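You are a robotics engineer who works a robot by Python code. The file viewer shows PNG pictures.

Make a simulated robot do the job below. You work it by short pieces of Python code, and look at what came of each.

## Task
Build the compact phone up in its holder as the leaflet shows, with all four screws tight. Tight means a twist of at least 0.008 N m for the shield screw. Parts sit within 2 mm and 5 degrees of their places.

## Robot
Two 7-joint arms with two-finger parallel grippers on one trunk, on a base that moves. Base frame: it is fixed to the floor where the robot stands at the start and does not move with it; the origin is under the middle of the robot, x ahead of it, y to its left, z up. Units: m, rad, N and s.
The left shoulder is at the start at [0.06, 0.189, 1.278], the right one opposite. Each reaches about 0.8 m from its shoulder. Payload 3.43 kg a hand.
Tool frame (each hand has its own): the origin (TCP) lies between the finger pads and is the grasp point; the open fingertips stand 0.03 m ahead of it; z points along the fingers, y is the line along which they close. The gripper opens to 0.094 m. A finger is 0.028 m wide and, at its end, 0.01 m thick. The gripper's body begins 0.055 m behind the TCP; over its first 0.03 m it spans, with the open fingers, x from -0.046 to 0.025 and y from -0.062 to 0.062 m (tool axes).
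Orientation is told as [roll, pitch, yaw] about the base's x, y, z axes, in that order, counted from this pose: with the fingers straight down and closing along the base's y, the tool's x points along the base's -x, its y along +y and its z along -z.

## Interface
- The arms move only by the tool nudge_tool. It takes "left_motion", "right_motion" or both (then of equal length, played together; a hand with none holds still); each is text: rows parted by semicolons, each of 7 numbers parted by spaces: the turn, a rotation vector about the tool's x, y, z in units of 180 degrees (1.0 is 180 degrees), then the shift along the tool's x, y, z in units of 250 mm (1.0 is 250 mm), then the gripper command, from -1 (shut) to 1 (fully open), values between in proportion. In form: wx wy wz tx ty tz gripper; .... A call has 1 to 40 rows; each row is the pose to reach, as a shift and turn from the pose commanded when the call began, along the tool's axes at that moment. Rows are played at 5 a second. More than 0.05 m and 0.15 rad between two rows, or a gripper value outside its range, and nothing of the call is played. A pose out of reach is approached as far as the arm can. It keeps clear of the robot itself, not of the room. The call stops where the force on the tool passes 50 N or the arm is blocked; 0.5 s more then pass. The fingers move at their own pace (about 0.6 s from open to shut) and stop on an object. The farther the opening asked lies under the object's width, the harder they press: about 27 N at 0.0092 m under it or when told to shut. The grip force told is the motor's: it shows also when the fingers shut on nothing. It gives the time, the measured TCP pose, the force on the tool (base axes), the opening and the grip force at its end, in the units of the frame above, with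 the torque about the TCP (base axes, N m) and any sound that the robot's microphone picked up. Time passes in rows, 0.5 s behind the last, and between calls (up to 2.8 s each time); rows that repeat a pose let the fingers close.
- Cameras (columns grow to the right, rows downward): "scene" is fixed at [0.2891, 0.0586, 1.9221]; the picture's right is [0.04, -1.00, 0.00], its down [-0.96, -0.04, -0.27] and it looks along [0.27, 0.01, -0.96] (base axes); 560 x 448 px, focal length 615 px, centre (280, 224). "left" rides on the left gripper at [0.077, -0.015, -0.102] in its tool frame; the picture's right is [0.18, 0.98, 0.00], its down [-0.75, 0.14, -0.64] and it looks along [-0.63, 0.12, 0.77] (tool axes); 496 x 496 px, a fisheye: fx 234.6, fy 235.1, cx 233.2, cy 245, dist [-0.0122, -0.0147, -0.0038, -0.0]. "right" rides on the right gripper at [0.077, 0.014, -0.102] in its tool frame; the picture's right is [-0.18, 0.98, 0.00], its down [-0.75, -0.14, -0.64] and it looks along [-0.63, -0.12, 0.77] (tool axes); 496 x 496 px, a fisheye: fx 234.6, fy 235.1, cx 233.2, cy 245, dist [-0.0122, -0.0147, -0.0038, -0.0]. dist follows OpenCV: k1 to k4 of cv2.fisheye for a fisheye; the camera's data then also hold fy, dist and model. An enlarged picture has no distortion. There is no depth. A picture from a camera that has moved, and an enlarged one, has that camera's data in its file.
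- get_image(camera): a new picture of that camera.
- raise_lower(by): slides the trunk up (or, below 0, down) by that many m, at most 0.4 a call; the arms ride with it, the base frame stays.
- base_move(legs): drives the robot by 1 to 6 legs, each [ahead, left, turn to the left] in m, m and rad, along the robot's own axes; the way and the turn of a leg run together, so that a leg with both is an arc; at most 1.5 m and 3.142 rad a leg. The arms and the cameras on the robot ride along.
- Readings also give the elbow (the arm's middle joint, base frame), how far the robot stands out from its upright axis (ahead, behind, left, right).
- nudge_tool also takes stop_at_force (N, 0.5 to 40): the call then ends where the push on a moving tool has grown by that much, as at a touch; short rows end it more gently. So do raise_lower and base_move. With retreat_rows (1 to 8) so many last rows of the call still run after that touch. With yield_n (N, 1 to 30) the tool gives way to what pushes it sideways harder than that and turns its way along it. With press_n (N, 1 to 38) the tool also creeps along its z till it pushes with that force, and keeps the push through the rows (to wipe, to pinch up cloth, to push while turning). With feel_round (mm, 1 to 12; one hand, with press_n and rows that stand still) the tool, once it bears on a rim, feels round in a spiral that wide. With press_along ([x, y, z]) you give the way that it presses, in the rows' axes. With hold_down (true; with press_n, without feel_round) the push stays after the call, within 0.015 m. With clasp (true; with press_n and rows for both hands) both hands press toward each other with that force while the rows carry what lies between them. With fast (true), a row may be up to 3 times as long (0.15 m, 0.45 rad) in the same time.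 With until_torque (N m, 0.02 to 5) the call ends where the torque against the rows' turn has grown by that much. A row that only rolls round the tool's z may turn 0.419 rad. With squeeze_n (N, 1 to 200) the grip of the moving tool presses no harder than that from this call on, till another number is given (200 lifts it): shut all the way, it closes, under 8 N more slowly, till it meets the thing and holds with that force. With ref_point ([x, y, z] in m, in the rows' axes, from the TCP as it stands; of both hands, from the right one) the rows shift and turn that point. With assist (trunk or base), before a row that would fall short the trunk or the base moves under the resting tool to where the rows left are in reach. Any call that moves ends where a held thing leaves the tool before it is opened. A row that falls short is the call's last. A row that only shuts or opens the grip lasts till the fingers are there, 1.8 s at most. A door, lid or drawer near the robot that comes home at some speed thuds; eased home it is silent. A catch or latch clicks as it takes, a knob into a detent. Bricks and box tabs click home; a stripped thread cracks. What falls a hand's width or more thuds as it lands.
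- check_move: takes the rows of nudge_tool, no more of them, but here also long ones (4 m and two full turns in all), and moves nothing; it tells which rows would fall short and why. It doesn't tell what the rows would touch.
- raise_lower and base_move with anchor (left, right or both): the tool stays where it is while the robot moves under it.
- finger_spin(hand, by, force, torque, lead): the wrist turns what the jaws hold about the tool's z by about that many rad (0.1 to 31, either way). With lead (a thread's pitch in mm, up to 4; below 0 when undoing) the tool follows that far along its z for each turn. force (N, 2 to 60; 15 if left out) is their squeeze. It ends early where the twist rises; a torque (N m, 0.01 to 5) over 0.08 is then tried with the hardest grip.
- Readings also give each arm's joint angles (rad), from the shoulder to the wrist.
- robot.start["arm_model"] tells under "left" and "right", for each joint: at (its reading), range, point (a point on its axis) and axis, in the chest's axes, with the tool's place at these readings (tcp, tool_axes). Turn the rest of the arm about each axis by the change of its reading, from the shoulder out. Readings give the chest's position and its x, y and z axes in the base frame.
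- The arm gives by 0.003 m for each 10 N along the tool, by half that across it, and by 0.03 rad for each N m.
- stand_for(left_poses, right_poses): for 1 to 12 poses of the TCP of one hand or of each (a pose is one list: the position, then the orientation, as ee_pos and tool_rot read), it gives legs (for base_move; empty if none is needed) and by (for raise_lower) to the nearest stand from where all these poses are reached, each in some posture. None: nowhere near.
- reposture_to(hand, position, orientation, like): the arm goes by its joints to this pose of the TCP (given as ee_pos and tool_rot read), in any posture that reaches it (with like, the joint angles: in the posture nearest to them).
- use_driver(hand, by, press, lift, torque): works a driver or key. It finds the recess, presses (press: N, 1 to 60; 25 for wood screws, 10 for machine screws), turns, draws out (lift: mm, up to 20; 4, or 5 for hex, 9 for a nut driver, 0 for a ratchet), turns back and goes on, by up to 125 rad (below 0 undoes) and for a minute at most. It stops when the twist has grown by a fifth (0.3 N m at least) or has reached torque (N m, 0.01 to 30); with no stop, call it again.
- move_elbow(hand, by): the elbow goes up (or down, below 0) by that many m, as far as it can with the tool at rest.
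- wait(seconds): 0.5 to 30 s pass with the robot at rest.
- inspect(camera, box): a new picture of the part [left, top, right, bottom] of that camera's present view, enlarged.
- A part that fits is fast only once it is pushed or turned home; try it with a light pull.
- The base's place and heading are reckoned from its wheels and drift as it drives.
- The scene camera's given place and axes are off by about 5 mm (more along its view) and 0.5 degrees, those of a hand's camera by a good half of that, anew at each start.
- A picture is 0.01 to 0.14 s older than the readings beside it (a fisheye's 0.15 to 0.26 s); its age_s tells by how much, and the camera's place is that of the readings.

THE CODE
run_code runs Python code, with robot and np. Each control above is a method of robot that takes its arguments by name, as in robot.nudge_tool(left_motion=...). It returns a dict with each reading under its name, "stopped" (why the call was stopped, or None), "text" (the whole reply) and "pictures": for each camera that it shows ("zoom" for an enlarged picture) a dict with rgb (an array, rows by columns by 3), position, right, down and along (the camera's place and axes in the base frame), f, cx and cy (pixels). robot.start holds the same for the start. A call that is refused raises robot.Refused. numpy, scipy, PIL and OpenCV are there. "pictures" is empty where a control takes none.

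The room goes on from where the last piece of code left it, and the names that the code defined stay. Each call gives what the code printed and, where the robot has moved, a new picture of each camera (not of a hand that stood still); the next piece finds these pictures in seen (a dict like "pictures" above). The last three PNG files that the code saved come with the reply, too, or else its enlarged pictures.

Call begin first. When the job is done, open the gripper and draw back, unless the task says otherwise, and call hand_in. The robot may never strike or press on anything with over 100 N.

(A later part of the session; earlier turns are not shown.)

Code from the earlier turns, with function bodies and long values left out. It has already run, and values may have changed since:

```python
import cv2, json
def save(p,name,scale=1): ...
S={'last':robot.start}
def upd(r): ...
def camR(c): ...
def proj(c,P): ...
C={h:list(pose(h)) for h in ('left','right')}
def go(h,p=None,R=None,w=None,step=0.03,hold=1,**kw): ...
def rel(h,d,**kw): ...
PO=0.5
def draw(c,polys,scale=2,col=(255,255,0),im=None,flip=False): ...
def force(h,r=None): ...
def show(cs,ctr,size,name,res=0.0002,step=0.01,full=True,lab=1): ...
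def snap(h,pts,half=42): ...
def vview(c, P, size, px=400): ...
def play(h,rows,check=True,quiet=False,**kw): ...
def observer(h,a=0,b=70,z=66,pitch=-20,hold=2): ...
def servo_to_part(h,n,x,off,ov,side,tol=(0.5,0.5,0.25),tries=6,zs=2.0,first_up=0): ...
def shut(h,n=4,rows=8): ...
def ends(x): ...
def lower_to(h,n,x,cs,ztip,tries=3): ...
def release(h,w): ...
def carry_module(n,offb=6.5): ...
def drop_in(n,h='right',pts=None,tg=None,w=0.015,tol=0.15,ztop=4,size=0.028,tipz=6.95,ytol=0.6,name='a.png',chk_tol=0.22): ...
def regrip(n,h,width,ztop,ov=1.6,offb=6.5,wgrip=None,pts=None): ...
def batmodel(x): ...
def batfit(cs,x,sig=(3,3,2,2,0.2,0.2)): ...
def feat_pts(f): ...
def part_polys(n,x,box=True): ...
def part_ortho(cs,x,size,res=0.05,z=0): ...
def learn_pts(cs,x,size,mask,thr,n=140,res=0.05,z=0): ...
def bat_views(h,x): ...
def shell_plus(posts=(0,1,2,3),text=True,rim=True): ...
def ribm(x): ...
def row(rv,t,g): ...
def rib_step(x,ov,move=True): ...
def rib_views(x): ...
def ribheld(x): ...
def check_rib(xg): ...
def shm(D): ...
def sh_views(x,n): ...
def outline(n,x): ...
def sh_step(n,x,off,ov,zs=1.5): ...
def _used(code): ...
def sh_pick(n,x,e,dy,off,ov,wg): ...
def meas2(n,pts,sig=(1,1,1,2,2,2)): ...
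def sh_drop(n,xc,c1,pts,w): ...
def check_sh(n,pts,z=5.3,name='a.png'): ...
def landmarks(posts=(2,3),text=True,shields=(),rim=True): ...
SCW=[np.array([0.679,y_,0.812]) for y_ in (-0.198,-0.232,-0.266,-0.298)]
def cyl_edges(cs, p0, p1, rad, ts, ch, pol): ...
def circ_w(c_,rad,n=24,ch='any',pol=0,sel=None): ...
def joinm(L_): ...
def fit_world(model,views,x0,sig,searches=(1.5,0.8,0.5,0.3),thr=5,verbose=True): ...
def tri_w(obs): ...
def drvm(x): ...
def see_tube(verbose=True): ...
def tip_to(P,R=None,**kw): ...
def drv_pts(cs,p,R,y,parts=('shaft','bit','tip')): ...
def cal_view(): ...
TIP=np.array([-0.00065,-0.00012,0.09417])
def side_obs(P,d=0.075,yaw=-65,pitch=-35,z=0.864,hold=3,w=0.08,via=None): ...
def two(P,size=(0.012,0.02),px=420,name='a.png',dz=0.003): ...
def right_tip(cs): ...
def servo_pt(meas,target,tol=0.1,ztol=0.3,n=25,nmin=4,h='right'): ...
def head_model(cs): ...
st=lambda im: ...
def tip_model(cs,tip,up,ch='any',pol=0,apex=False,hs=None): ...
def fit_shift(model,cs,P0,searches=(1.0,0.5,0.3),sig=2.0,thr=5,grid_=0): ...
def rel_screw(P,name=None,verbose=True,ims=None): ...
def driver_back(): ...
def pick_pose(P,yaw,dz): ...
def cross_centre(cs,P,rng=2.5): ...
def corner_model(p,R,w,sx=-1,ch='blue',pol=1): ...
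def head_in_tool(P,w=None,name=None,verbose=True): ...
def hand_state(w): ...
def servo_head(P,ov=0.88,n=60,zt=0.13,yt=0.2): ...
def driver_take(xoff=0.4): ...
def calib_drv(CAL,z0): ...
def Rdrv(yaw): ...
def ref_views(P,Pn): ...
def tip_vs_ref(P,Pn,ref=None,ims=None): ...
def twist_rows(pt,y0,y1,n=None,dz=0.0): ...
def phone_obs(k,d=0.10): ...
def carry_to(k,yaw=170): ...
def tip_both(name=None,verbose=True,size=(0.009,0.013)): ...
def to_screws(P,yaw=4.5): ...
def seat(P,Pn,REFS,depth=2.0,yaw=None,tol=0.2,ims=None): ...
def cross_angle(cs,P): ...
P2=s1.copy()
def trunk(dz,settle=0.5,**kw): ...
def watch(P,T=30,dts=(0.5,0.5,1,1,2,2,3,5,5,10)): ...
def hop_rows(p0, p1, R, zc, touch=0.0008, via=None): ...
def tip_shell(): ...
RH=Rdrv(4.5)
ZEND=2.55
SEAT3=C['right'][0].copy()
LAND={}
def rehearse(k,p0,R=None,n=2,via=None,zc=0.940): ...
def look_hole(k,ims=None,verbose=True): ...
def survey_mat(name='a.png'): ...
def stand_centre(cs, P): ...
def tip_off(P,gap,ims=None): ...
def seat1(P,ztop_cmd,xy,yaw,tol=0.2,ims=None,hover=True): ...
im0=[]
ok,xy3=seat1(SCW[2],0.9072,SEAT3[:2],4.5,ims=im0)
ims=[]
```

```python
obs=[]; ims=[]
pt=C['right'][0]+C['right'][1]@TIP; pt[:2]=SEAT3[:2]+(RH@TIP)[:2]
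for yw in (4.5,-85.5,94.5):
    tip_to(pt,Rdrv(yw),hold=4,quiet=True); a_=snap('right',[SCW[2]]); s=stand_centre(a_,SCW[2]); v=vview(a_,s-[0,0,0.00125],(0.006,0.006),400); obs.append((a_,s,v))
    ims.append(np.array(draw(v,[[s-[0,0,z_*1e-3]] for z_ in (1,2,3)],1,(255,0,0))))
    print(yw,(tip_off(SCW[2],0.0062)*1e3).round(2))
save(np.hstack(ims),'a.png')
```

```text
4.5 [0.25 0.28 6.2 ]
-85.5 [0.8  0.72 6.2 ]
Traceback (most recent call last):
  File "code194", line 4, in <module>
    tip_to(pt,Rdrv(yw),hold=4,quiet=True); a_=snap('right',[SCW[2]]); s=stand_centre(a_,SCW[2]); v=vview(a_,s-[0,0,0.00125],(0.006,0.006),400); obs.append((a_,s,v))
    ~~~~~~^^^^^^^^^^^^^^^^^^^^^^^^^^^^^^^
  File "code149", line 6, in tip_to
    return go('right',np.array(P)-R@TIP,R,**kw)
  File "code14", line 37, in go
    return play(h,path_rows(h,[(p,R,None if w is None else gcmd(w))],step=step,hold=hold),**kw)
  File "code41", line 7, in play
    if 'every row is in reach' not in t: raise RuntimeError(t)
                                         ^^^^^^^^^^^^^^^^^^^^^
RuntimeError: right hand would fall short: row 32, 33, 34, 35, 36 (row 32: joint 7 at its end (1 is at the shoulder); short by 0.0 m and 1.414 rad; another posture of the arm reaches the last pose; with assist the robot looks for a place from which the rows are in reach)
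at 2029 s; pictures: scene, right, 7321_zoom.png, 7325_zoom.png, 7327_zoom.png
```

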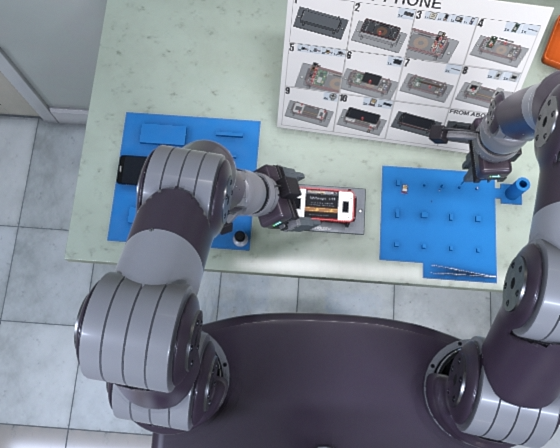

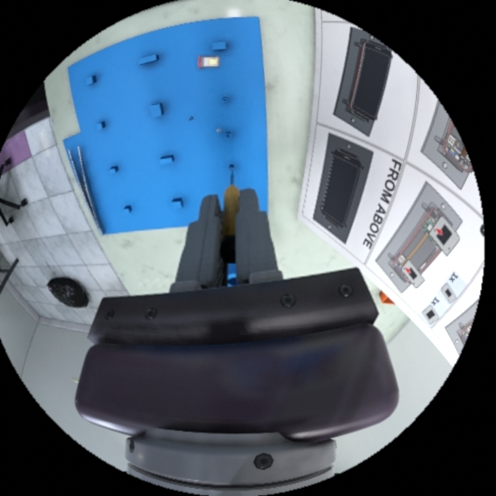

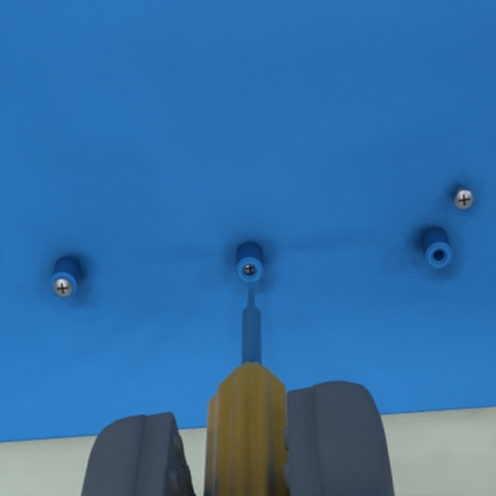

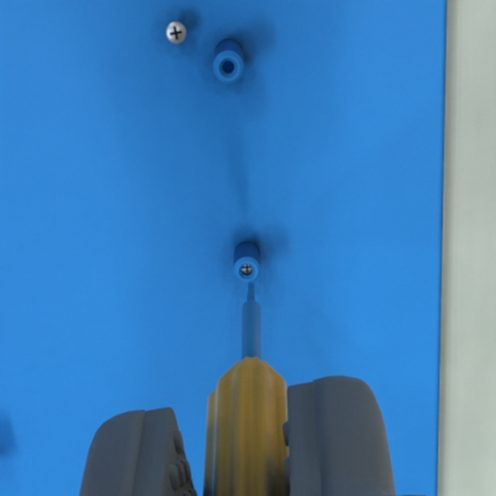

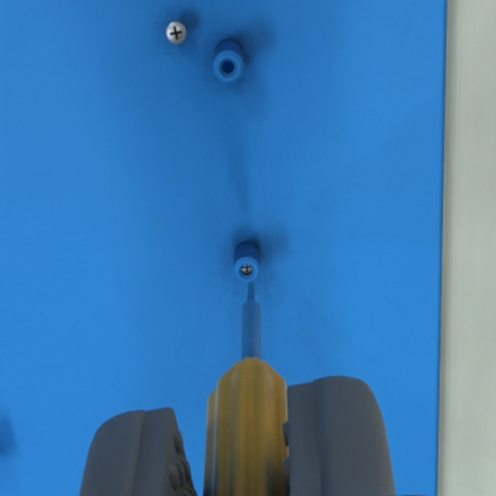

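```python
YW=[-85.5]
def turn_to(y1,pt=None,hold=4,dz=0.0,**kw):
    pt=C['right'][0]+C['right'][1]@TIP if pt is None else pt
    rows=twist_rows(pt,YW[0],y1,dz=dz) if abs(y1-YW[0])>0.01 else [(pt+[0,0,dz]-Rdrv(y1)@TIP,Rdrv(y1),-1.0)]
    r=play('right',rows+[rows[-1]]*hold,**{'quiet':True,**kw}); YW[0]=y1; return r
turn_to(94.5); a_=snap('right',[SCW[2]]); s=stand_centre(a_,SCW[2]); v=vview(a_,s-[0,0,0.00125],(0.006,0.006),400); obs.append((a_,s,v))
ims.append(np.array(draw(v,[[s-[0,0,z_*1e-3]] for z_ in (1,2,3)],1,(255,0,0)))); print((tip_off(SCW[2],0.0062)*1e3).round(2))
save(np.hstack(ims),'a.png')
```

```text
[-0.12  0.22  6.2 ]
at 2034 s; pictures: scene, right, a.png
```

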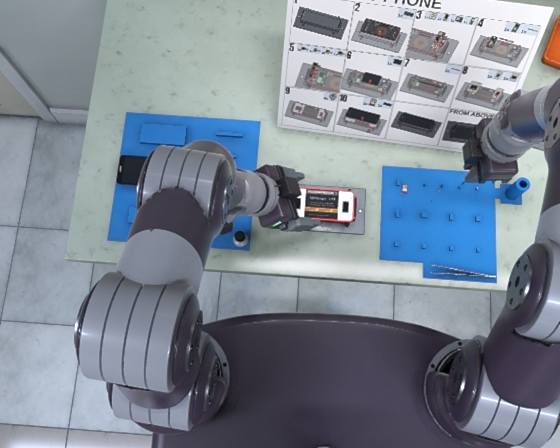

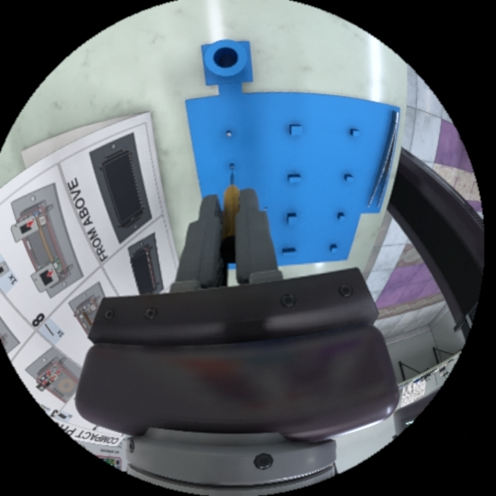

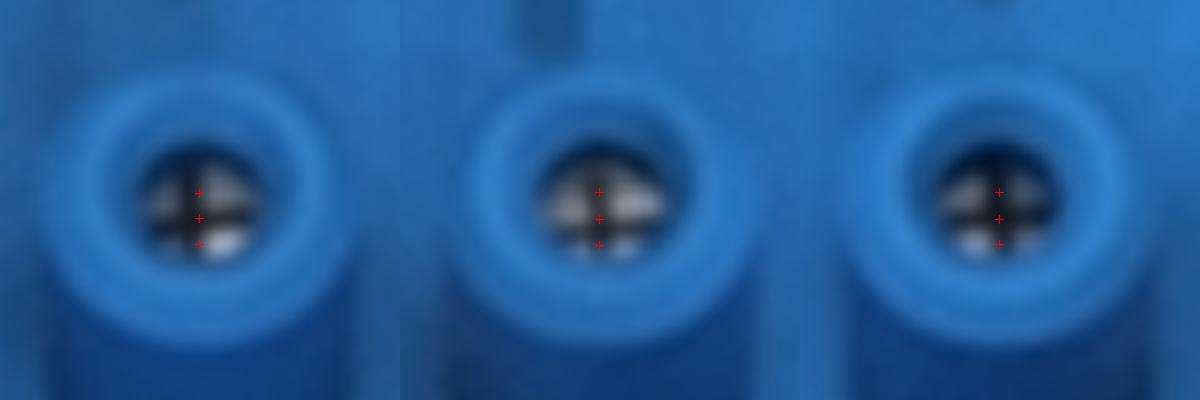

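```python
ZT=0.9072+(RH@TIP)[2]
def centre_tip(P,pt,gap=0.001,n=5):
    got=[]; R=C['right'][1]; pm=np.r_[pt[:2],ZT+gap]
    for k in range(n):
        play('right',[(pm+[0,0,0.0013]-R@TIP,R,-1.0)]*2+[(pm-R@TIP,R,-1.0)]*5,check=False,quiet=True); d=tip_off(P,gap); got.append(pm[:2]-d[:2]); pm[:2]=np.mean(got,0)
    print('centre',pm[:2],'sd',(np.std(got,0)*1e3).round(2)); return pm[:2].copy()
XY3=centre_tip(SCW[2],pt-[0.0003,0.0004,0],n=6)
ims=[]
for z_ in (-0.0015,-0.0027,-0.0039):
    tip_to(np.r_[XY3,ZT+z_],hold=5,quiet=True,check=False); d=tip_off(SCW[2],z_,ims); print(z_,(d*1e3).round(2),force('right'))
save(np.hstack(ims),'a.png')
```

```text
centre [ 0.678  -0.2648] sd [0.18 0.3 ]
-0.0015 [-0.56  0.06 -1.5 ] [ 0.06 -0.31 -0.11]
-0.0027 [-0.31  0.2  -2.7 ] [0.22 0.79 0.83]
-0.0039 [-0.16  0.54 -3.9 ] [0.47 1.22 1.68]
at 2047 s; pictures: scene, right, a.png
```

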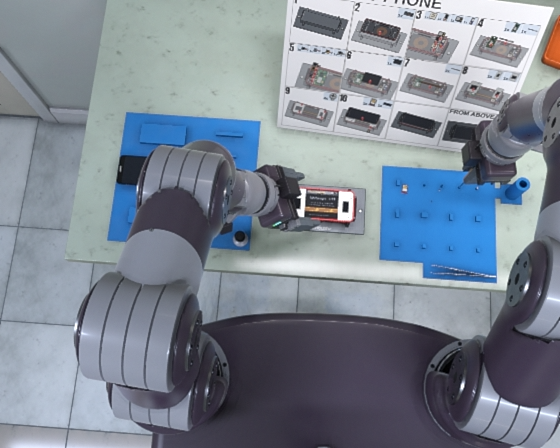

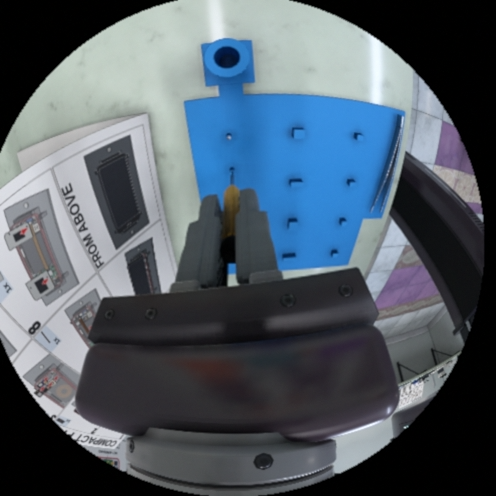

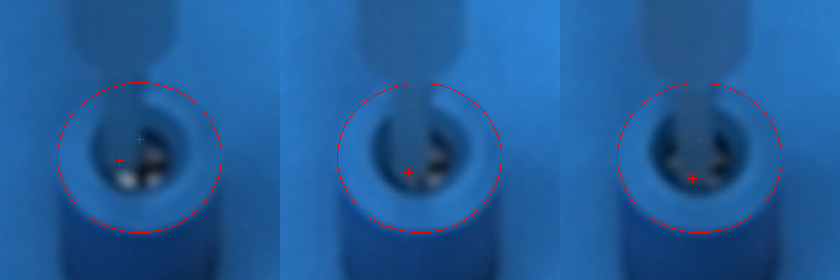

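```python
XY3=XY3+[0.00015,0.00045]; ims=[]
for k in range(6):
    tip_to(np.r_[XY3,ZT-0.0030],hold=2,quiet=True,check=False); tip_to(np.r_[XY3,ZT-0.0048],hold=5,quiet=True,check=False); im_=[]; d=tip_off(SCW[2],-0.0032,im_); f=force('right'); print((d*1e3).round(2),f)
    if np.linalg.norm(f[:2])<0.6: break
    XY3=XY3+f[:2]*0.0002
ims+=im_
rows=[]
for i,(y_,z_) in enumerate(zip(94.5-np.arange(1,13)*14,[-4.6,-4.0,-3.5,-3.0,-2.6,-2.2,-1.8,-1.4,-1.0,-0.6,-0.1,0.5])):
    R=Rdrv(y_); rows.append((np.r_[XY3,ZT+z_*1e-3]-R@TIP,R,-1.0))
r=play('right',rows+[rows[-1]]*2,fast=True); YW[0]=y_
d=tip_off(SCW[2],0.0005,ims); print((d*1e3).round(2))
upd(robot.wait(seconds=5)); rel('right',[0,0,0.005],step=0.002,hold=4,quiet=True,check=False); d=tip_off(SCW[2],0.0055,ims)
save(np.hstack(ims),'a.png',1.5)
```

```text
[-0.25 -0.4  -3.2 ] [0.47 0.45 0.21]
[-0.28 -0.39 -3.2 ] [ 0.3  -0.07  0.02]
right at [ 0.6778 -0.2624  0.9077] [  0.   -1.7 -73.5] err [-0.8 -0.4  1.2] [0.1 0.1 0.2] F [0.3, 0.13, 0.1] w 0.0127 gf 27.3
[0.53 0.36 0.5 ]
at 2061 s; pictures: scene, right, a.png
```

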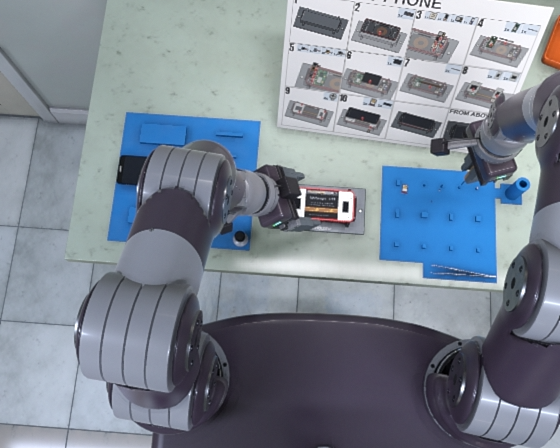

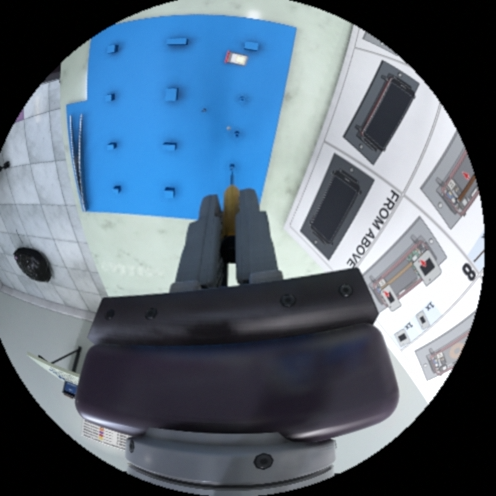

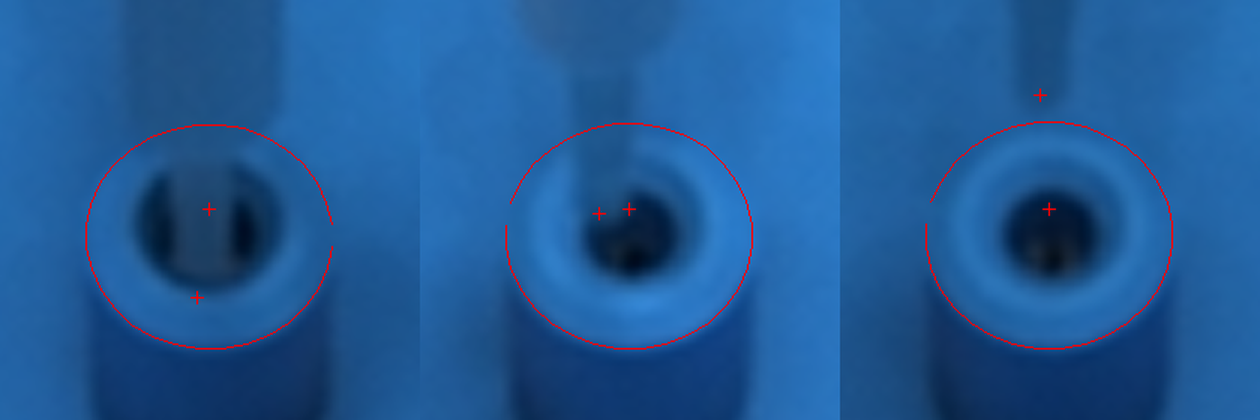

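```python
dat=[]; pt=np.r_[XY3,ZT+0.0025]
for yw in (-85.5,-40.5,4.5,49.5,94.5,139.5):
    turn_to(yw,pt); R=C['right'][1]
    for k in range(4):
        if k: play('right',[(pt+[0,0,0.0013]-R@TIP,R,-1.0)]*2+[(pt-R@TIP,R,-1.0)]*5,check=False,quiet=True)
        dat.append((R,tip_off(SCW[2],0.0025)[:2]*1e3))
A_=np.vstack([np.hstack([np.eye(2),R[:2,:2]]) for R,d in dat]); y_=np.concatenate([d for R,d in dat]); sol=np.linalg.lstsq(A_,y_,rcond=None)[0]
print('const',sol[:2].round(2),'tip delta',sol[2:].round(2),'sd',np.std(y_-A_@sol).round(2))
save(np.zeros((8,8,3),np.uint8),'a.png')
```

```text
const [0.11 0.42] tip delta [ 0.03 -0.05] sd 0.36
at 2099 s; pictures: scene, right, a.png
```

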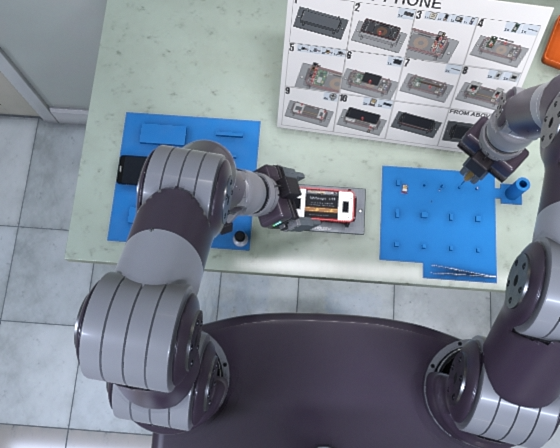

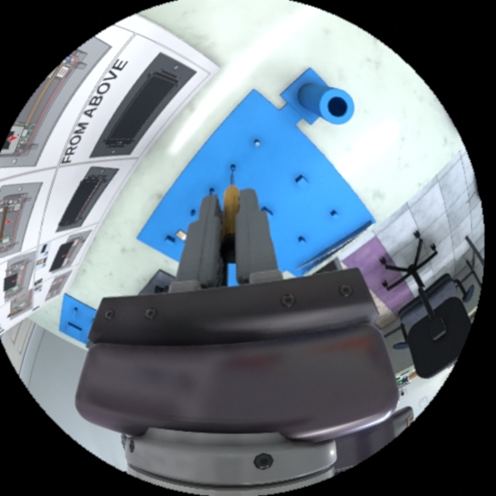

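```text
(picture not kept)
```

```python
XY3=XY3-sol[:2]*1e-3
tip_to(np.r_[XY3,ZT-0.003],step=0.002,hold=5,quiet=True,check=False); print(force('right'))
for z_ in np.arange(-4.2,-10.5,-1.1):
    tip_to(np.r_[XY3,ZT+z_*1e-3],hold=6,quiet=True,check=False); f=force('right'); print(round(z_,1),f)
    if f[2]>3.0: break
ims=[]; d=tip_off(SCW[2],-0.006,ims); print((d*1e3).round(2)); save(ims[0],'a.png',1.5)
```

```text
[-0.16  0.63 -0.32]
-4.2 [0.02 1.51 0.58]
-5.3 [0.17 1.19 0.76]
-6.4 [-0.05  1.16  0.68]
-7.5 [0.   0.89 2.62]
-8.6 [-0.01  0.68  5.12]
[-0.24 -0.14 -6.  ]
at 2109 s; pictures: scene, right, a.png
```

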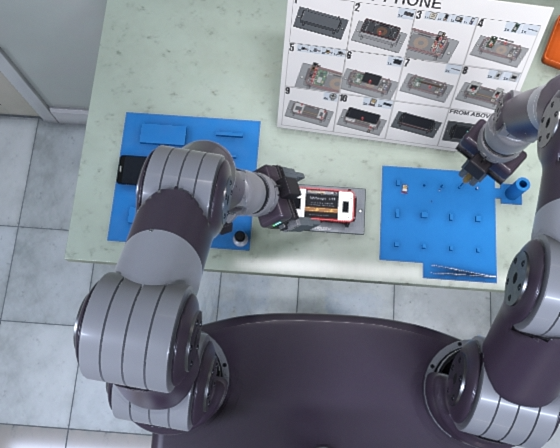

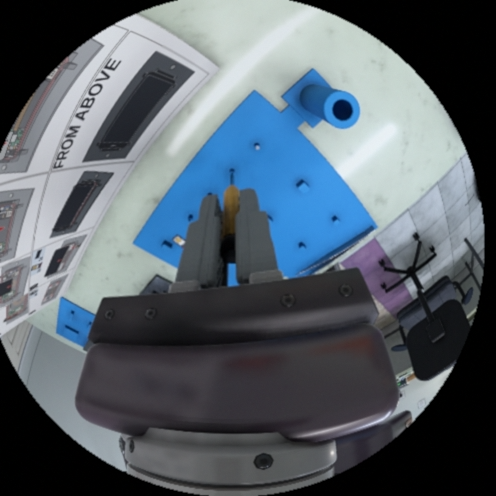

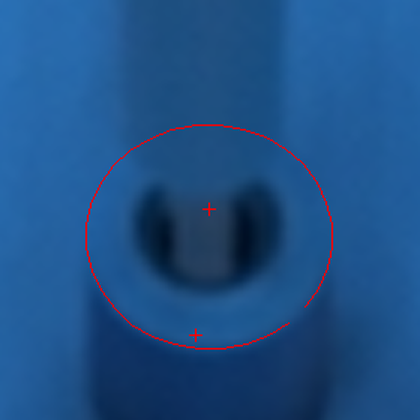

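```python
XY3=XY3+[0.00005,0.00035]
turn_to(59.5,np.r_[XY3,ZT-0.0086],hold=5); print(force('right'))
tip_to(np.r_[XY3,ZT-0.0099],hold=5,quiet=True,check=False); print(force('right'))
R=C['right'][1]; rows=[(np.r_[XY3,ZT+z_*1e-3]-R@TIP,R,-1.0) for z_ in (-6.5,-3,0.0,1.2,1.2,1.2)]
r=play('right',rows,check=False); ims=[]; d=tip_off(SCW[2],0.0012,ims)
upd(robot.wait(seconds=6)); d=tip_off(SCW[2],0.0012,ims)
rel('right',[0,0,0.005],step=0.002,hold=4,quiet=True,check=False); d=tip_off(SCW[2],0.0055,ims)
save(np.hstack(ims),'a.png',1.5)
```

```text
[0.11 0.4  5.88]
[-0.19 -0.29  8.5 ]
right at [ 0.6771 -0.2659  0.9084] [ 0.  -1.7 59.5] err [-0.4 -0.4 -1.4] [-0.1  0.3  0. ] F [0.17, 0.01, -0.02] w 0.0127 gf 27.1
at 2122 s; pictures: scene, right, a.png
```

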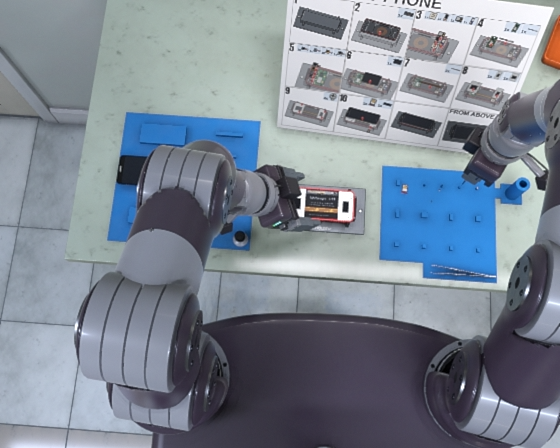

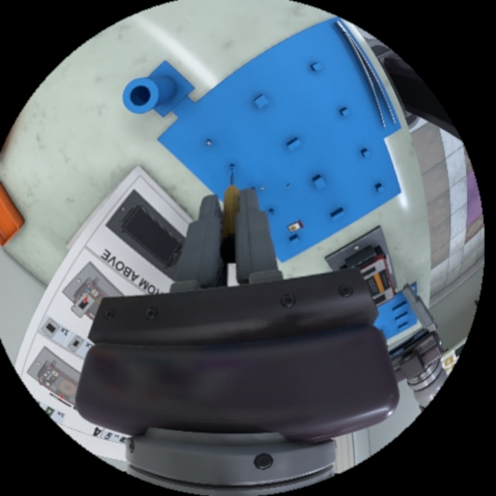

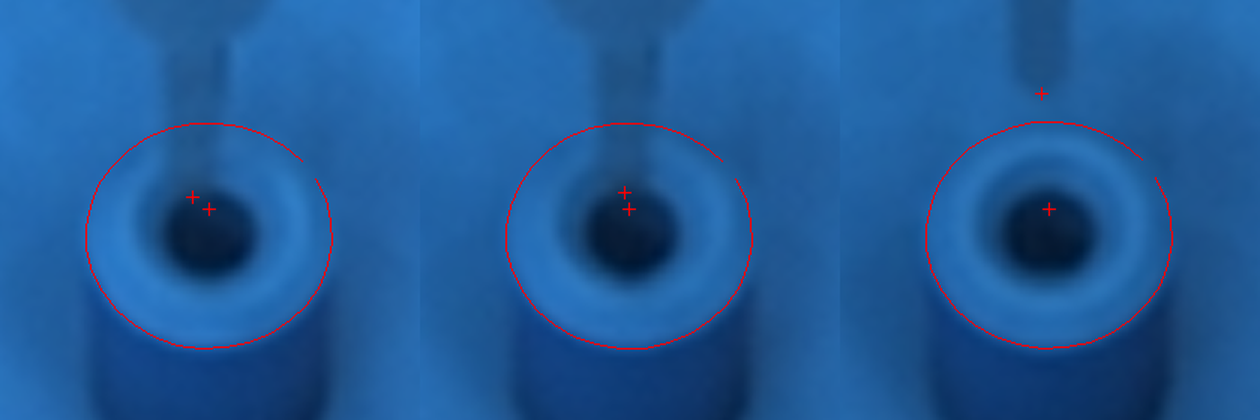

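```python
r=robot.get_image(camera='scene'); r1=robot.get_image(camera='right'); r2=robot.get_image(camera='left')
save(r['pictures']['scene']['rgb'],'a.png'); save(np.hstack([r1['pictures']['right']['rgb'],r2['pictures']['left']['rgb']]),'b.png')
```

```text
at 2122 s; pictures: a.png, b.png
```

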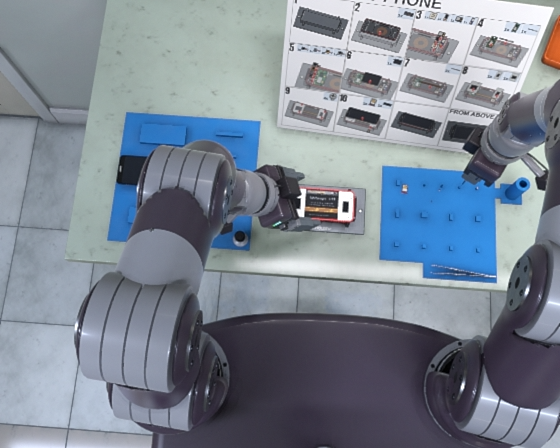

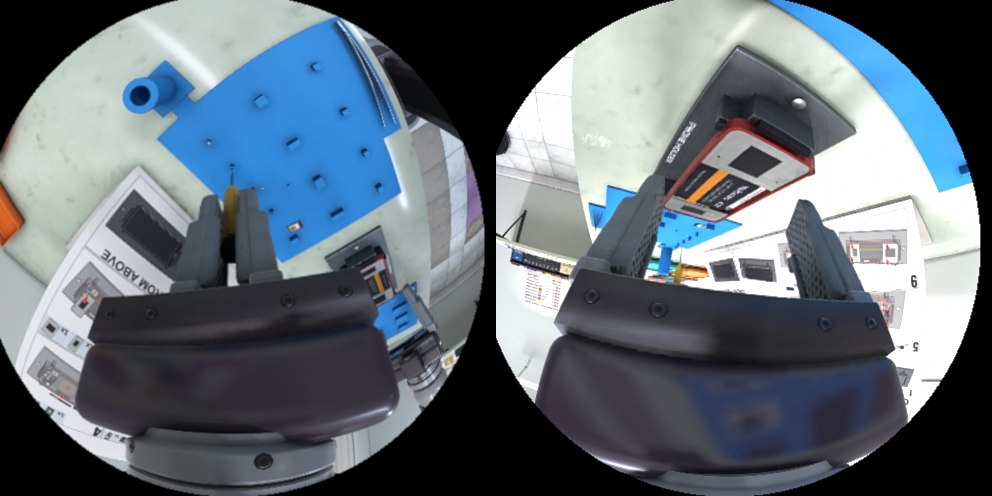

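```python
r=robot.inspect(camera='scene',box=[280,85,390,140]); im1=r['pictures']['zoom']['rgb']
r=robot.inspect(camera='left',box=[380,200,470,320]); im2=r['pictures']['zoom']['rgb']
save(im1,'a.png'); save(im2[::-1,::-1],'b.png')
print(r['text'][:600])
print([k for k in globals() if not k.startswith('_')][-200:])
```

```text
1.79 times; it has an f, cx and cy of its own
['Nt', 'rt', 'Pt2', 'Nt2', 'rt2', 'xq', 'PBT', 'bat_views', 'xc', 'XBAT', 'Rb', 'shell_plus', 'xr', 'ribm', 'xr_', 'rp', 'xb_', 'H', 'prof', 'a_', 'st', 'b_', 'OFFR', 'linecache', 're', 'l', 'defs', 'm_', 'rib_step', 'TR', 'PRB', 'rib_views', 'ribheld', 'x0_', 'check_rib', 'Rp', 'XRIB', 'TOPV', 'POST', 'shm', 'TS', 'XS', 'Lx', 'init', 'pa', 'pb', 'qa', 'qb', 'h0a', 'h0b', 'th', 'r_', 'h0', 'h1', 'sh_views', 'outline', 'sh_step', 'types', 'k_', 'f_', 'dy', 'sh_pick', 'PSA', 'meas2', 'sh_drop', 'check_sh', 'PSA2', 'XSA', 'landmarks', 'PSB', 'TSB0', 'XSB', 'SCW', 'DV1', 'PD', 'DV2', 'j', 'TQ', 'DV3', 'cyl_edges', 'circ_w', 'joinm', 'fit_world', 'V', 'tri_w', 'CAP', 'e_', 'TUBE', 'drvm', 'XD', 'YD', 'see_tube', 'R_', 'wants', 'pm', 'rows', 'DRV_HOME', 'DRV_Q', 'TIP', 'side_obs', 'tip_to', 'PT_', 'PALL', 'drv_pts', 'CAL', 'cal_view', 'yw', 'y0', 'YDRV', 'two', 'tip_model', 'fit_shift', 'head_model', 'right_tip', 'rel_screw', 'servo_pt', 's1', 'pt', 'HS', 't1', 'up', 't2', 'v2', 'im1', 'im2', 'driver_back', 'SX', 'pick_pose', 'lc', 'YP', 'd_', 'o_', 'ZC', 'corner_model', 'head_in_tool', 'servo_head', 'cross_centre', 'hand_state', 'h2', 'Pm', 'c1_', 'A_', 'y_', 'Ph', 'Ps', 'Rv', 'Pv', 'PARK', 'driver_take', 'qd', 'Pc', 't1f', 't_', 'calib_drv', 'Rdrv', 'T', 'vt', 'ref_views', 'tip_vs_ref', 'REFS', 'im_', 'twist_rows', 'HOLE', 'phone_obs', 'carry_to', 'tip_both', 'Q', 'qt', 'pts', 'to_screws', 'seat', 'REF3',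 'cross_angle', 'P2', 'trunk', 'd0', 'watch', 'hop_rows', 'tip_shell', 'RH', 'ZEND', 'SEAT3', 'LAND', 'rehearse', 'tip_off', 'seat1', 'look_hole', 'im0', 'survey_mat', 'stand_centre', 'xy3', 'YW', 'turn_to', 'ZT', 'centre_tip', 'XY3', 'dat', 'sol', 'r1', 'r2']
at 2122 s; pictures: a.png, b.png
```

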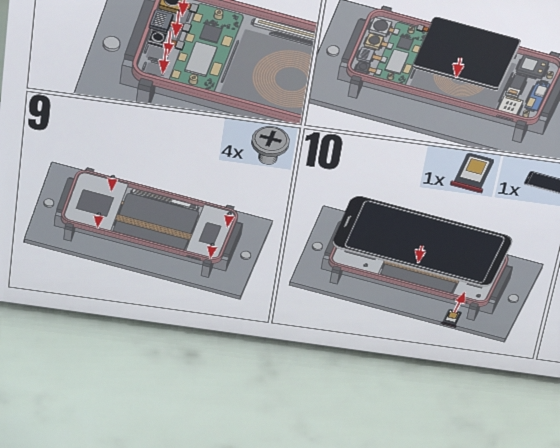

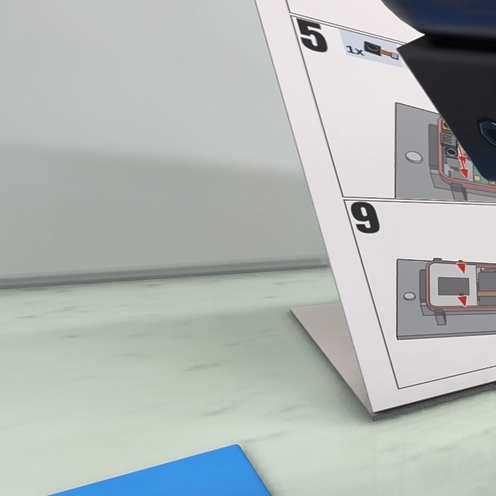

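```python
print(SCW, ZT, XY3, LAND, ZEND, P2)
pt=C['right'][0]+C['right'][1]@TIP; print(pt)
tip_to(pt+[0,0,0.012],hold=0,quiet=True)
P4=np.r_[SCW[3][:2],0.8122]
R4=Rdrv(-1.4)
tip_to(np.r_[P4[:2],0.832],R4,hold=0,quiet=True); YW[0]=-1.4
tip_to(np.r_[P4[:2],ZT+0.007],step=0.01,hold=4)
a_=snap('right',[P4]); s=cross_centre(a_,P4); print('cross',s,'angle',cross_angle(a_,s),'head off stand',((s-stand_centre(a_,s))*1e3).round(2)); P4[:2]=s[:2]
im0=np.array(draw(vview(a_,s,(0.008,0.008),280),[[s]],1,(255,0,0)))
XY4=centre_tip(P4,P4,gap=0.0013,n=6)
ims=[im0]; print(tip_off(P4,0.0013,ims)*1e3); save(np.hstack(ims),'a.png'); print(C['right'][0])
```

```text
[array([ 0.6791, -0.1993,  0.8118]), array([ 0.679, -0.232,  0.812]), array([ 0.6777, -0.2646,  0.812 ]), array([ 0.679, -0.298,  0.812])] 0.8125148114214797 [ 0.6782 -0.2643] {2: array([ 0.6377, -0.0578,  0.9294])} 2.55 [ 0.6706 -0.2271  0.8071]
[ 0.6782 -0.2643  0.8187]
right at [ 0.6771 -0.2978  0.9142] [ 0.  -1.7 -1.4] err [-1.  -0.6 -0.2] [ 0.2  0.2 -0.1] F [-0.36, -0.07, -0.29] w 0.0127 gf 27.0
cross [ 0.6769 -0.2976  0.8122] angle -1.91695763900081 head off stand [ 0.06 -0.02  0.  ]
centre [ 0.677  -0.2976] sd [0.28 0.14]
[ 0.7093 -0.1095  1.3   ]
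[ 0.6752 -0.2974  0.9085]
at 2135 s; pictures: scene, right, a.png
```

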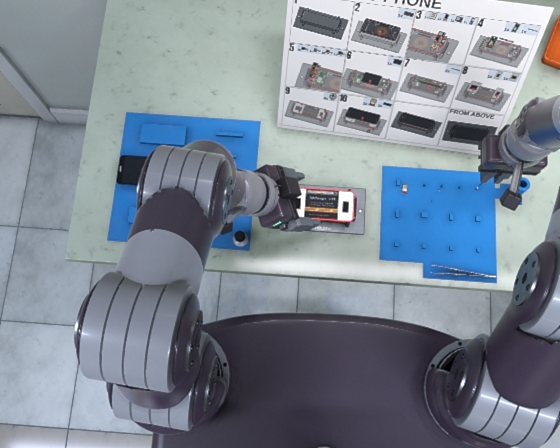

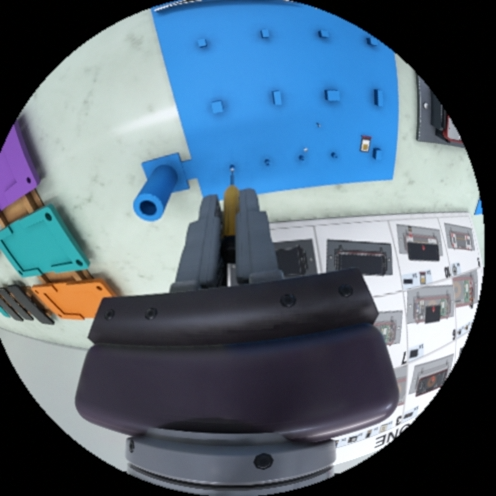

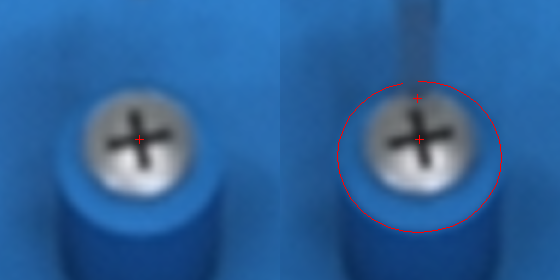

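```python
def seat2(P,xy,yaw,depth=2.0,tol=0.2,ims=None,n=16,fmin=1.2):
    R=Rdrv(yaw); pm=np.r_[xy,ZT]; ok=False
    for k in range(n):
        play('right',[(pm+[0,0,0.0003]-R@TIP,R,-1.0)]*3+[(pm-[0,0,depth*1e-3]-R@TIP,R,-1.0)]*6,check=False,quiet=True)
        im_=[]; d=tip_off(P,-0.00095,im_); f=force('right'); print((d*1e3).round(2),f)
        if np.linalg.norm(d[:2])<tol*1e-3 and f[2]>fmin: ok=True; break
        pm[:2]-=0.25*d[:2]
    if ims is not None: ims+=im_
    return ok,pm[:2]
ims=[]
ok,xy4=seat2(P4,XY4,-1.4,ims=ims)
print(ok,xy4)
if ok:
    R4=C['right'][1]; p1=LAND[2]+RH@TIP-R4@TIP
    t0=S['last']['time']
    r=play('right',hop_rows(C['right'][0],p1,R4,0.940,0.0008),check=False); print(r['time']-t0)
    go('right',hold=3,quiet=True,check=False)
    e=look_hole(2,ims)
    ims[0]=np.vstack([ims[0],ims[0]*0])
save(np.hstack(ims),'a.png')
```

```text
[ 0.15  0.11 -0.95] [-0.06  0.01  2.54]
True [ 0.677  -0.2976]
right at [ 0.6377 -0.0576  0.9286] [ 0.  -1.7 -1.4] err [-2.1  0.8  0.2] [ 0.2  0.2 -0.1] F [-0.6, 1.0, -0.4] w 0.0127 gf 27.2
3.300000000000182
tip-hole [0.19 0.98 2.05] right only [0.22 0.97 1.93] F [ 0.27  0.05 -0.15]
at 2141 s; pictures: scene, right, a.png
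```

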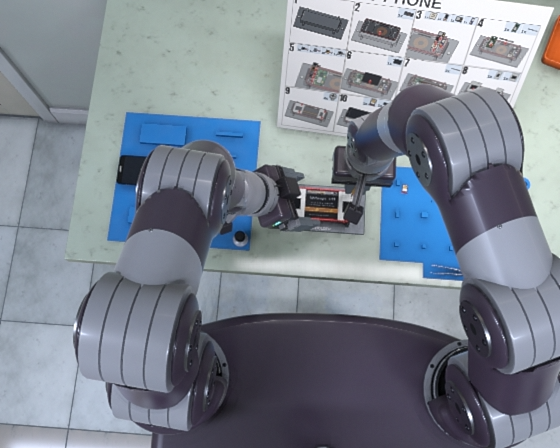

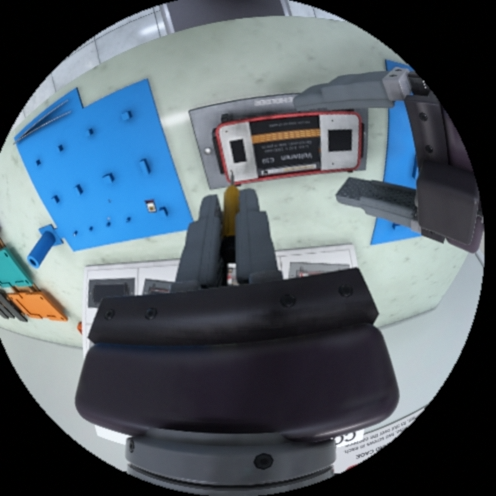

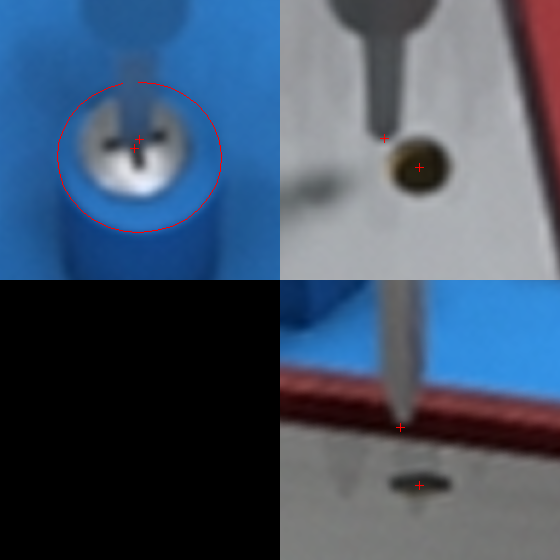

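```python
rel('right',[0,0,0.012],hold=0,quiet=True)
tip_to(np.r_[P4[:2],0.845],hold=0,quiet=True)
tip_to(np.r_[P4[:2],0.825],hold=4,quiet=True,step=0.01)
a_=snap('right',[P4,SCW[2],P2]); 
save(np.hstack([vview(a_,P,(0.012,0.012),300)['rgb'] for P in (P4,SCW[2],P2)]),'a.png')
```

```text
at 2146 s; pictures: scene, right, a.png
```

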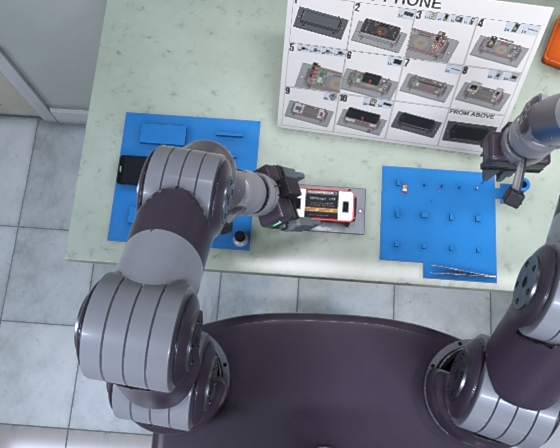

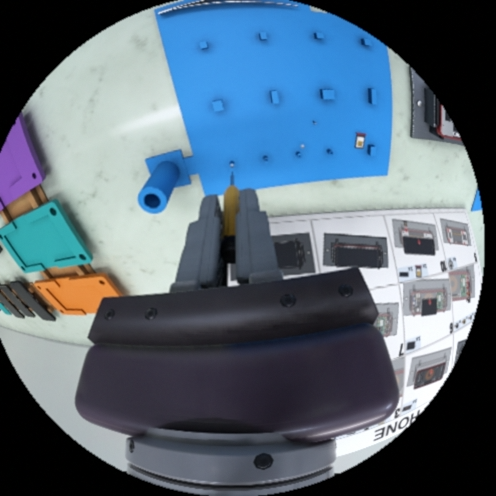

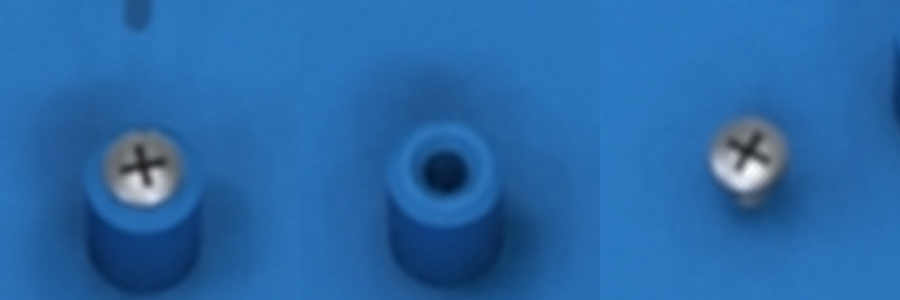

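```python
def head_rise(P,ims=None):
    # height of the screw head above its seat in the stand, from the right camera (mm)
    a_=snap('right',[P]); s0=stand_centre(a_,P); c_=a_[-1]
    best=[]
    g_=np.arange(-14,15)*0.1e-3; A_,B_=np.meshgrid(g_,g_,indexing='ij'); rr=np.hypot(A_,B_)*1e3
    g2=np.arange(-22,23)*0.1e-3; A2,B2=np.meshgrid(g2,g2,indexing='ij'); r2=np.hypot(A2,B2)*1e3
    for z in np.arange(-1,8,0.1):
        Q=np.stack([A2,B2,0*A2],-1)+s0+[0,0,z*1e-3-0.0004]; uv=np.float32(proj(c_,Q)); im=cv2.remap(np.float32(c_['rgb']),uv[...,0]-PO,uv[...,1]-PO,cv2.INTER_LINEAR)
        red=im[...,0]/(im[...,2]+5); best.append((red[r2<1.5].mean()-red[(r2>1.7)&(r2<2.2)].mean(),z))
    sc,z=max(best)
    if ims is not None: ims.append(vview(a_,s0+[0,0,0.002],(0.007,0.009),140)['rgb'])
    return round(z,1),round(sc,2)
ims=[]
tip_to(np.r_[xy4,ZT+0.003],hold=2,quiet=True,step=0.004)
print('rest',head_rise(P4,ims))
for depth,lift in ((2.0,1),(2.0,3),(2.3,1),(2.3,3)):
    ok,xy4=seat2(P4,xy4,-1.4,depth=depth)
    p0,R=C['right']; n=lift; up=(depth-0.9+2.0)*1e-3
    play('right',[(p0+[0,0,up*i/n],R,-1.0) for i in range(1,n+1)]+[(p0+[0,0,up],R,-1.0)],check=False,quiet=True)
    print(depth,lift,'rise',head_rise(P4,ims),force('right'))
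save(np.hstack(ims),'a.png')
```

```text
rest (np.float64(0.2), np.float32(0.59))
[-0.01  0.04 -0.95] [ 0.39 -0.3   2.59]
2.0 1 rise (np.float64(-0.7), np.float32(0.45)) [0.3 0.4 0.1]
[-0.13  0.19 -0.95] [ 0.25 -0.23  1.83]
[-0.46  0.13 -0.95] [-0.12 -0.53  2.82]
[ 0.18  0.12 -0.95] [0.09 0.11 2.06]
[-0.34  0.4  -0.95] [-0.02 -0.22  1.68]
[ 0.27 -0.41 -0.95] [ 0.15 -0.82  2.47]
[-0.21  0.01 -0.95] [-0.32  0.31  2.52]
[-0.45  0.23 -0.95] [-0.26 -0.22  1.36]
[-0.04 -0.09 -0.95] [ 0.22 -0.25  1.48]
2.0 3 rise (np.float64(0.1), np.float32(0.49)) [-0.8 -0.5  0.5]
[ 0.35 -0.15 -0.95] [-0.16 -0.36  2.37]
[-0.25 -0.43 -0.95] [-0.49 -0.95  3.  ]
[ 0.24  0.22 -0.95] [-0.21  0.81  2.41]
[-0.07 -0.33 -0.95] [-0.02 -0.44  2.37]
[-0.21  0.03 -0.95] [-0.6   0.54  4.02]
[ 0.36  0.22 -0.95] [0.41 0.12 2.53]
[-0.06  0.01 -0.95] [-0.38 -0.46  2.9 ]
2.3 1 rise (np.float64(-0.3), np.float32(0.48)) [-0.3  0.1  0.2]
[-0.29 -0.09 -0.95] [-0.18  0.28  2.01]
[ 0.38  0.19 -0.95] [-0.3  -0.16  1.24]
[-0.   -0.17 -0.95] [0.01 0.35 2.68]
2.3 3 rise (np.float64(0.1), np.float32(0.4)) [ 0.  -0.5 -0.6]
at 2187 s; pictures: scene, right, a.png
```

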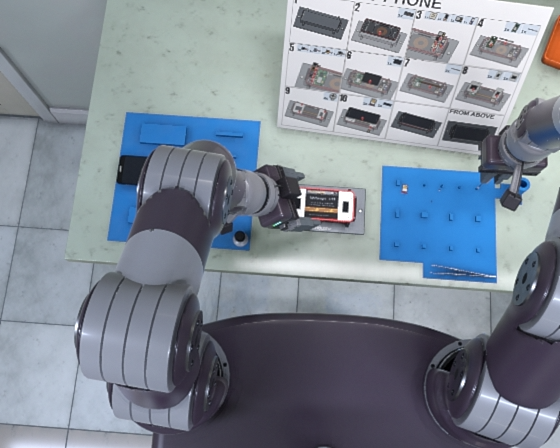

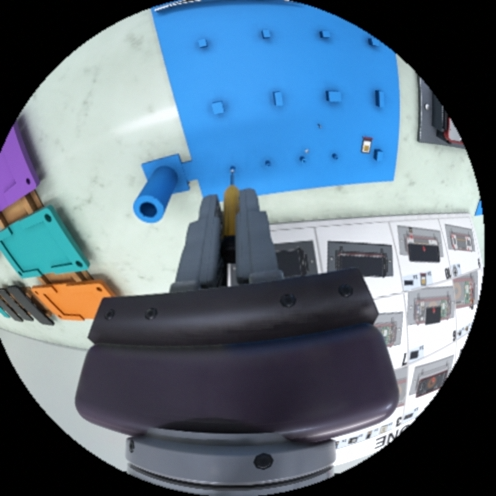

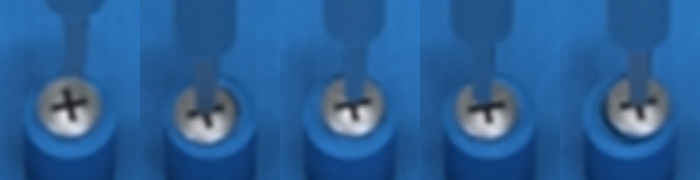

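```python
tip_to(np.r_[xy4,ZT+0.003],hold=2,quiet=True,step=0.004)
side_obs(P4,d=0.08,via=0.905)
print(C['left'][0],force('left'))
def sv(P,size=(0.007,0.012),px=140): 
    b_=snap('left',[P+[0,0,0.012]]); return vview(b_,P+[0,0,0.002],size,px)['rgb']
ims=[sv(P4)]
for depth,lift in ((2.0,1),(2.0,3)):
    ok,xy4=seat2(P4,xy4,-1.4,depth=depth); ims.append(sv(P4))
    p0,R=C['right']; n=lift; up=(depth-0.9+2.0)*1e-3
    play('right',[(p0+[0,0,up*i/n],R,-1.0) for i in range(1,n+1)]+[(p0+[0,0,up],R,-1.0)],check=False,quiet=True)
    ims.append(sv(P4)); upd(robot.wait(seconds=1)); ims.append(sv(P4))
save(np.hstack(ims),'a.png')
```

```text
[ 0.6558 -0.2191  0.864 ] [ 0.04 -0.25 -0.1 ]
[ 0.26 -0.13 -0.95] [0.17 0.12 3.57]
[-0.09 -0.02 -0.95] [-0.27  0.1   2.17]
[-0.28  0.15 -0.95] [-0.08 -0.14  2.84]
[ 0.24 -0.08 -0.95] [-0.05  0.75  2.16]
[-0.18 -0.06 -0.95] [-0.38  0.21  2.76]
at 2206 s; pictures: scene, left, a.png
```

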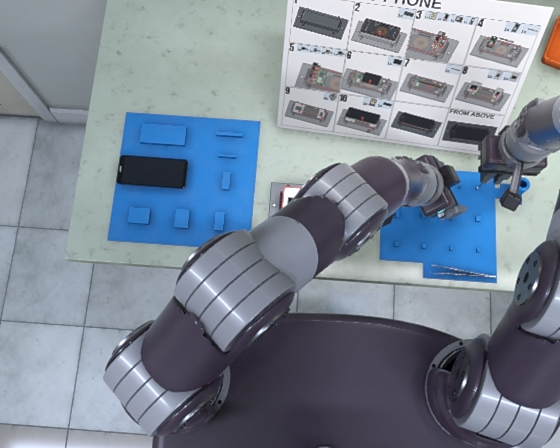

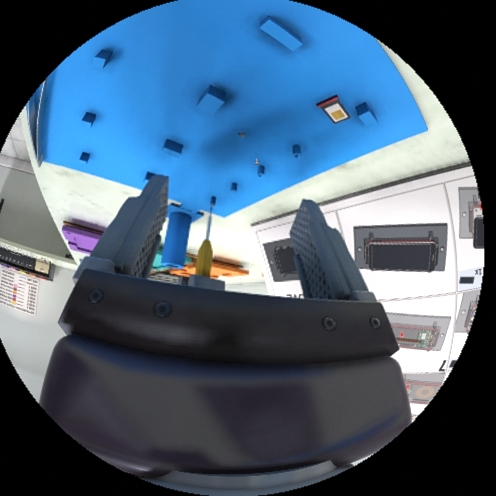

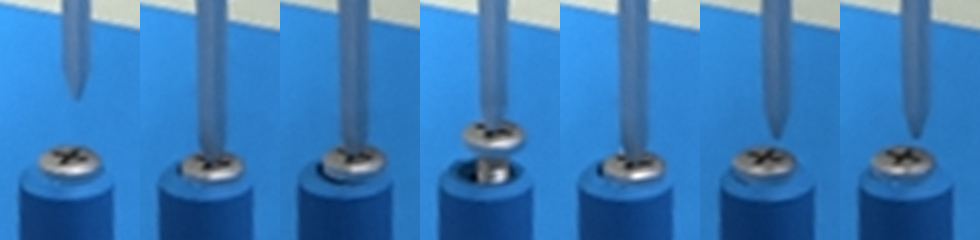

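```python
def side_off(P,ims=None):
    # lateral offset (m) of the bit's shaft from the stand's axis in the left view, and that view's right vector
    b_=snap('left',[P+[0,0,0.012]]); v=vview(b_,P,(0.008,0.016),200); im=np.float32(v['rgb']); mm=200/8
    def ctr(z0,z1,half,ch):
        r0=int(proj(v,P+[0,0,z1*1e-3])[1]); r1=int(proj(v,P+[0,0,z0*1e-3])[1]); pr=ch(im[r0:r1]).mean(0); g_=np.gradient(cv2.GaussianBlur(pr[None],(0,0),1.5)[0])
        xs_=np.arange(200)+0.5; cs_=np.arange(100-40,100+40,0.25); sc_=np.interp(cs_-half*mm,xs_,g_)-np.interp(cs_+half*mm,xs_,g_); return (cs_[sc_.argmax()]-100)/mm
    a=ctr(1.8,4.5,0.68,lambda i:-i[...,2]); b=ctr(-6.5,-4.0,2.36,lambda i:-i[...,1])
    if ims is not None: ims.append(np.array(draw(v,[[P+v['right']*a*1e-3+[0,0,0.003]],[P+v['right']*b*1e-3-[0,0,0.005]]],1,(255,0,0))))
    return (a-b)*1e-3,v['right']
def seat3(P,xy,yaw,depth=2.0,tol=0.2,ims=None,n=20,fmin=1.2):
    R=Rdrv(yaw); pm=np.r_[xy,ZT]; ok=False
    for k in range(n):
        play('right',[(pm+[0,0,0.0003]-R@TIP,R,-1.0)]*3+[(pm-[0,0,depth*1e-3]-R@TIP,R,-1.0)]*7,check=False,quiet=True)
        im_=[]; d=tip_off(P,-0.00095); o,rv_=side_off(P,im_); f=force('right')
        rr_=camR(cam_r0)[:,0] if False else -R[:,1]; cp=C['right'][0]+R@np.array([0.077,0.014,-0.102]); a=P-cp; rr_=np.cross(a,[0,0,1.]); rr_/=np.linalg.norm(rr_)
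        d2=np.linalg.solve(np.array([rr_[:2],rv_[:2]]),[rr_@d,o]); print((d*1e3).round(2)[:2],(d2*1e3).round(2),f)
        if np.linalg.norm(d2)<tol*1e-3 and f[2]>fmin: ok=True; break
        pm[:2]-=(0.6 if k==0 else 0.25)*d2
    if ims is not None: ims+=im_
    return ok,pm[:2]
ims=[]
ok,xy4=seat3(P4,xy4,-1.4,ims=ims); print(ok,xy4)
save(np.hstack(ims),'a.png')
```

```text
[0.47 0.02] [0.09 0.1 ] [-0.05 -0.4   3.38]
True [ 0.6771 -0.2977]
at 2208 s; pictures: scene, a.png
```

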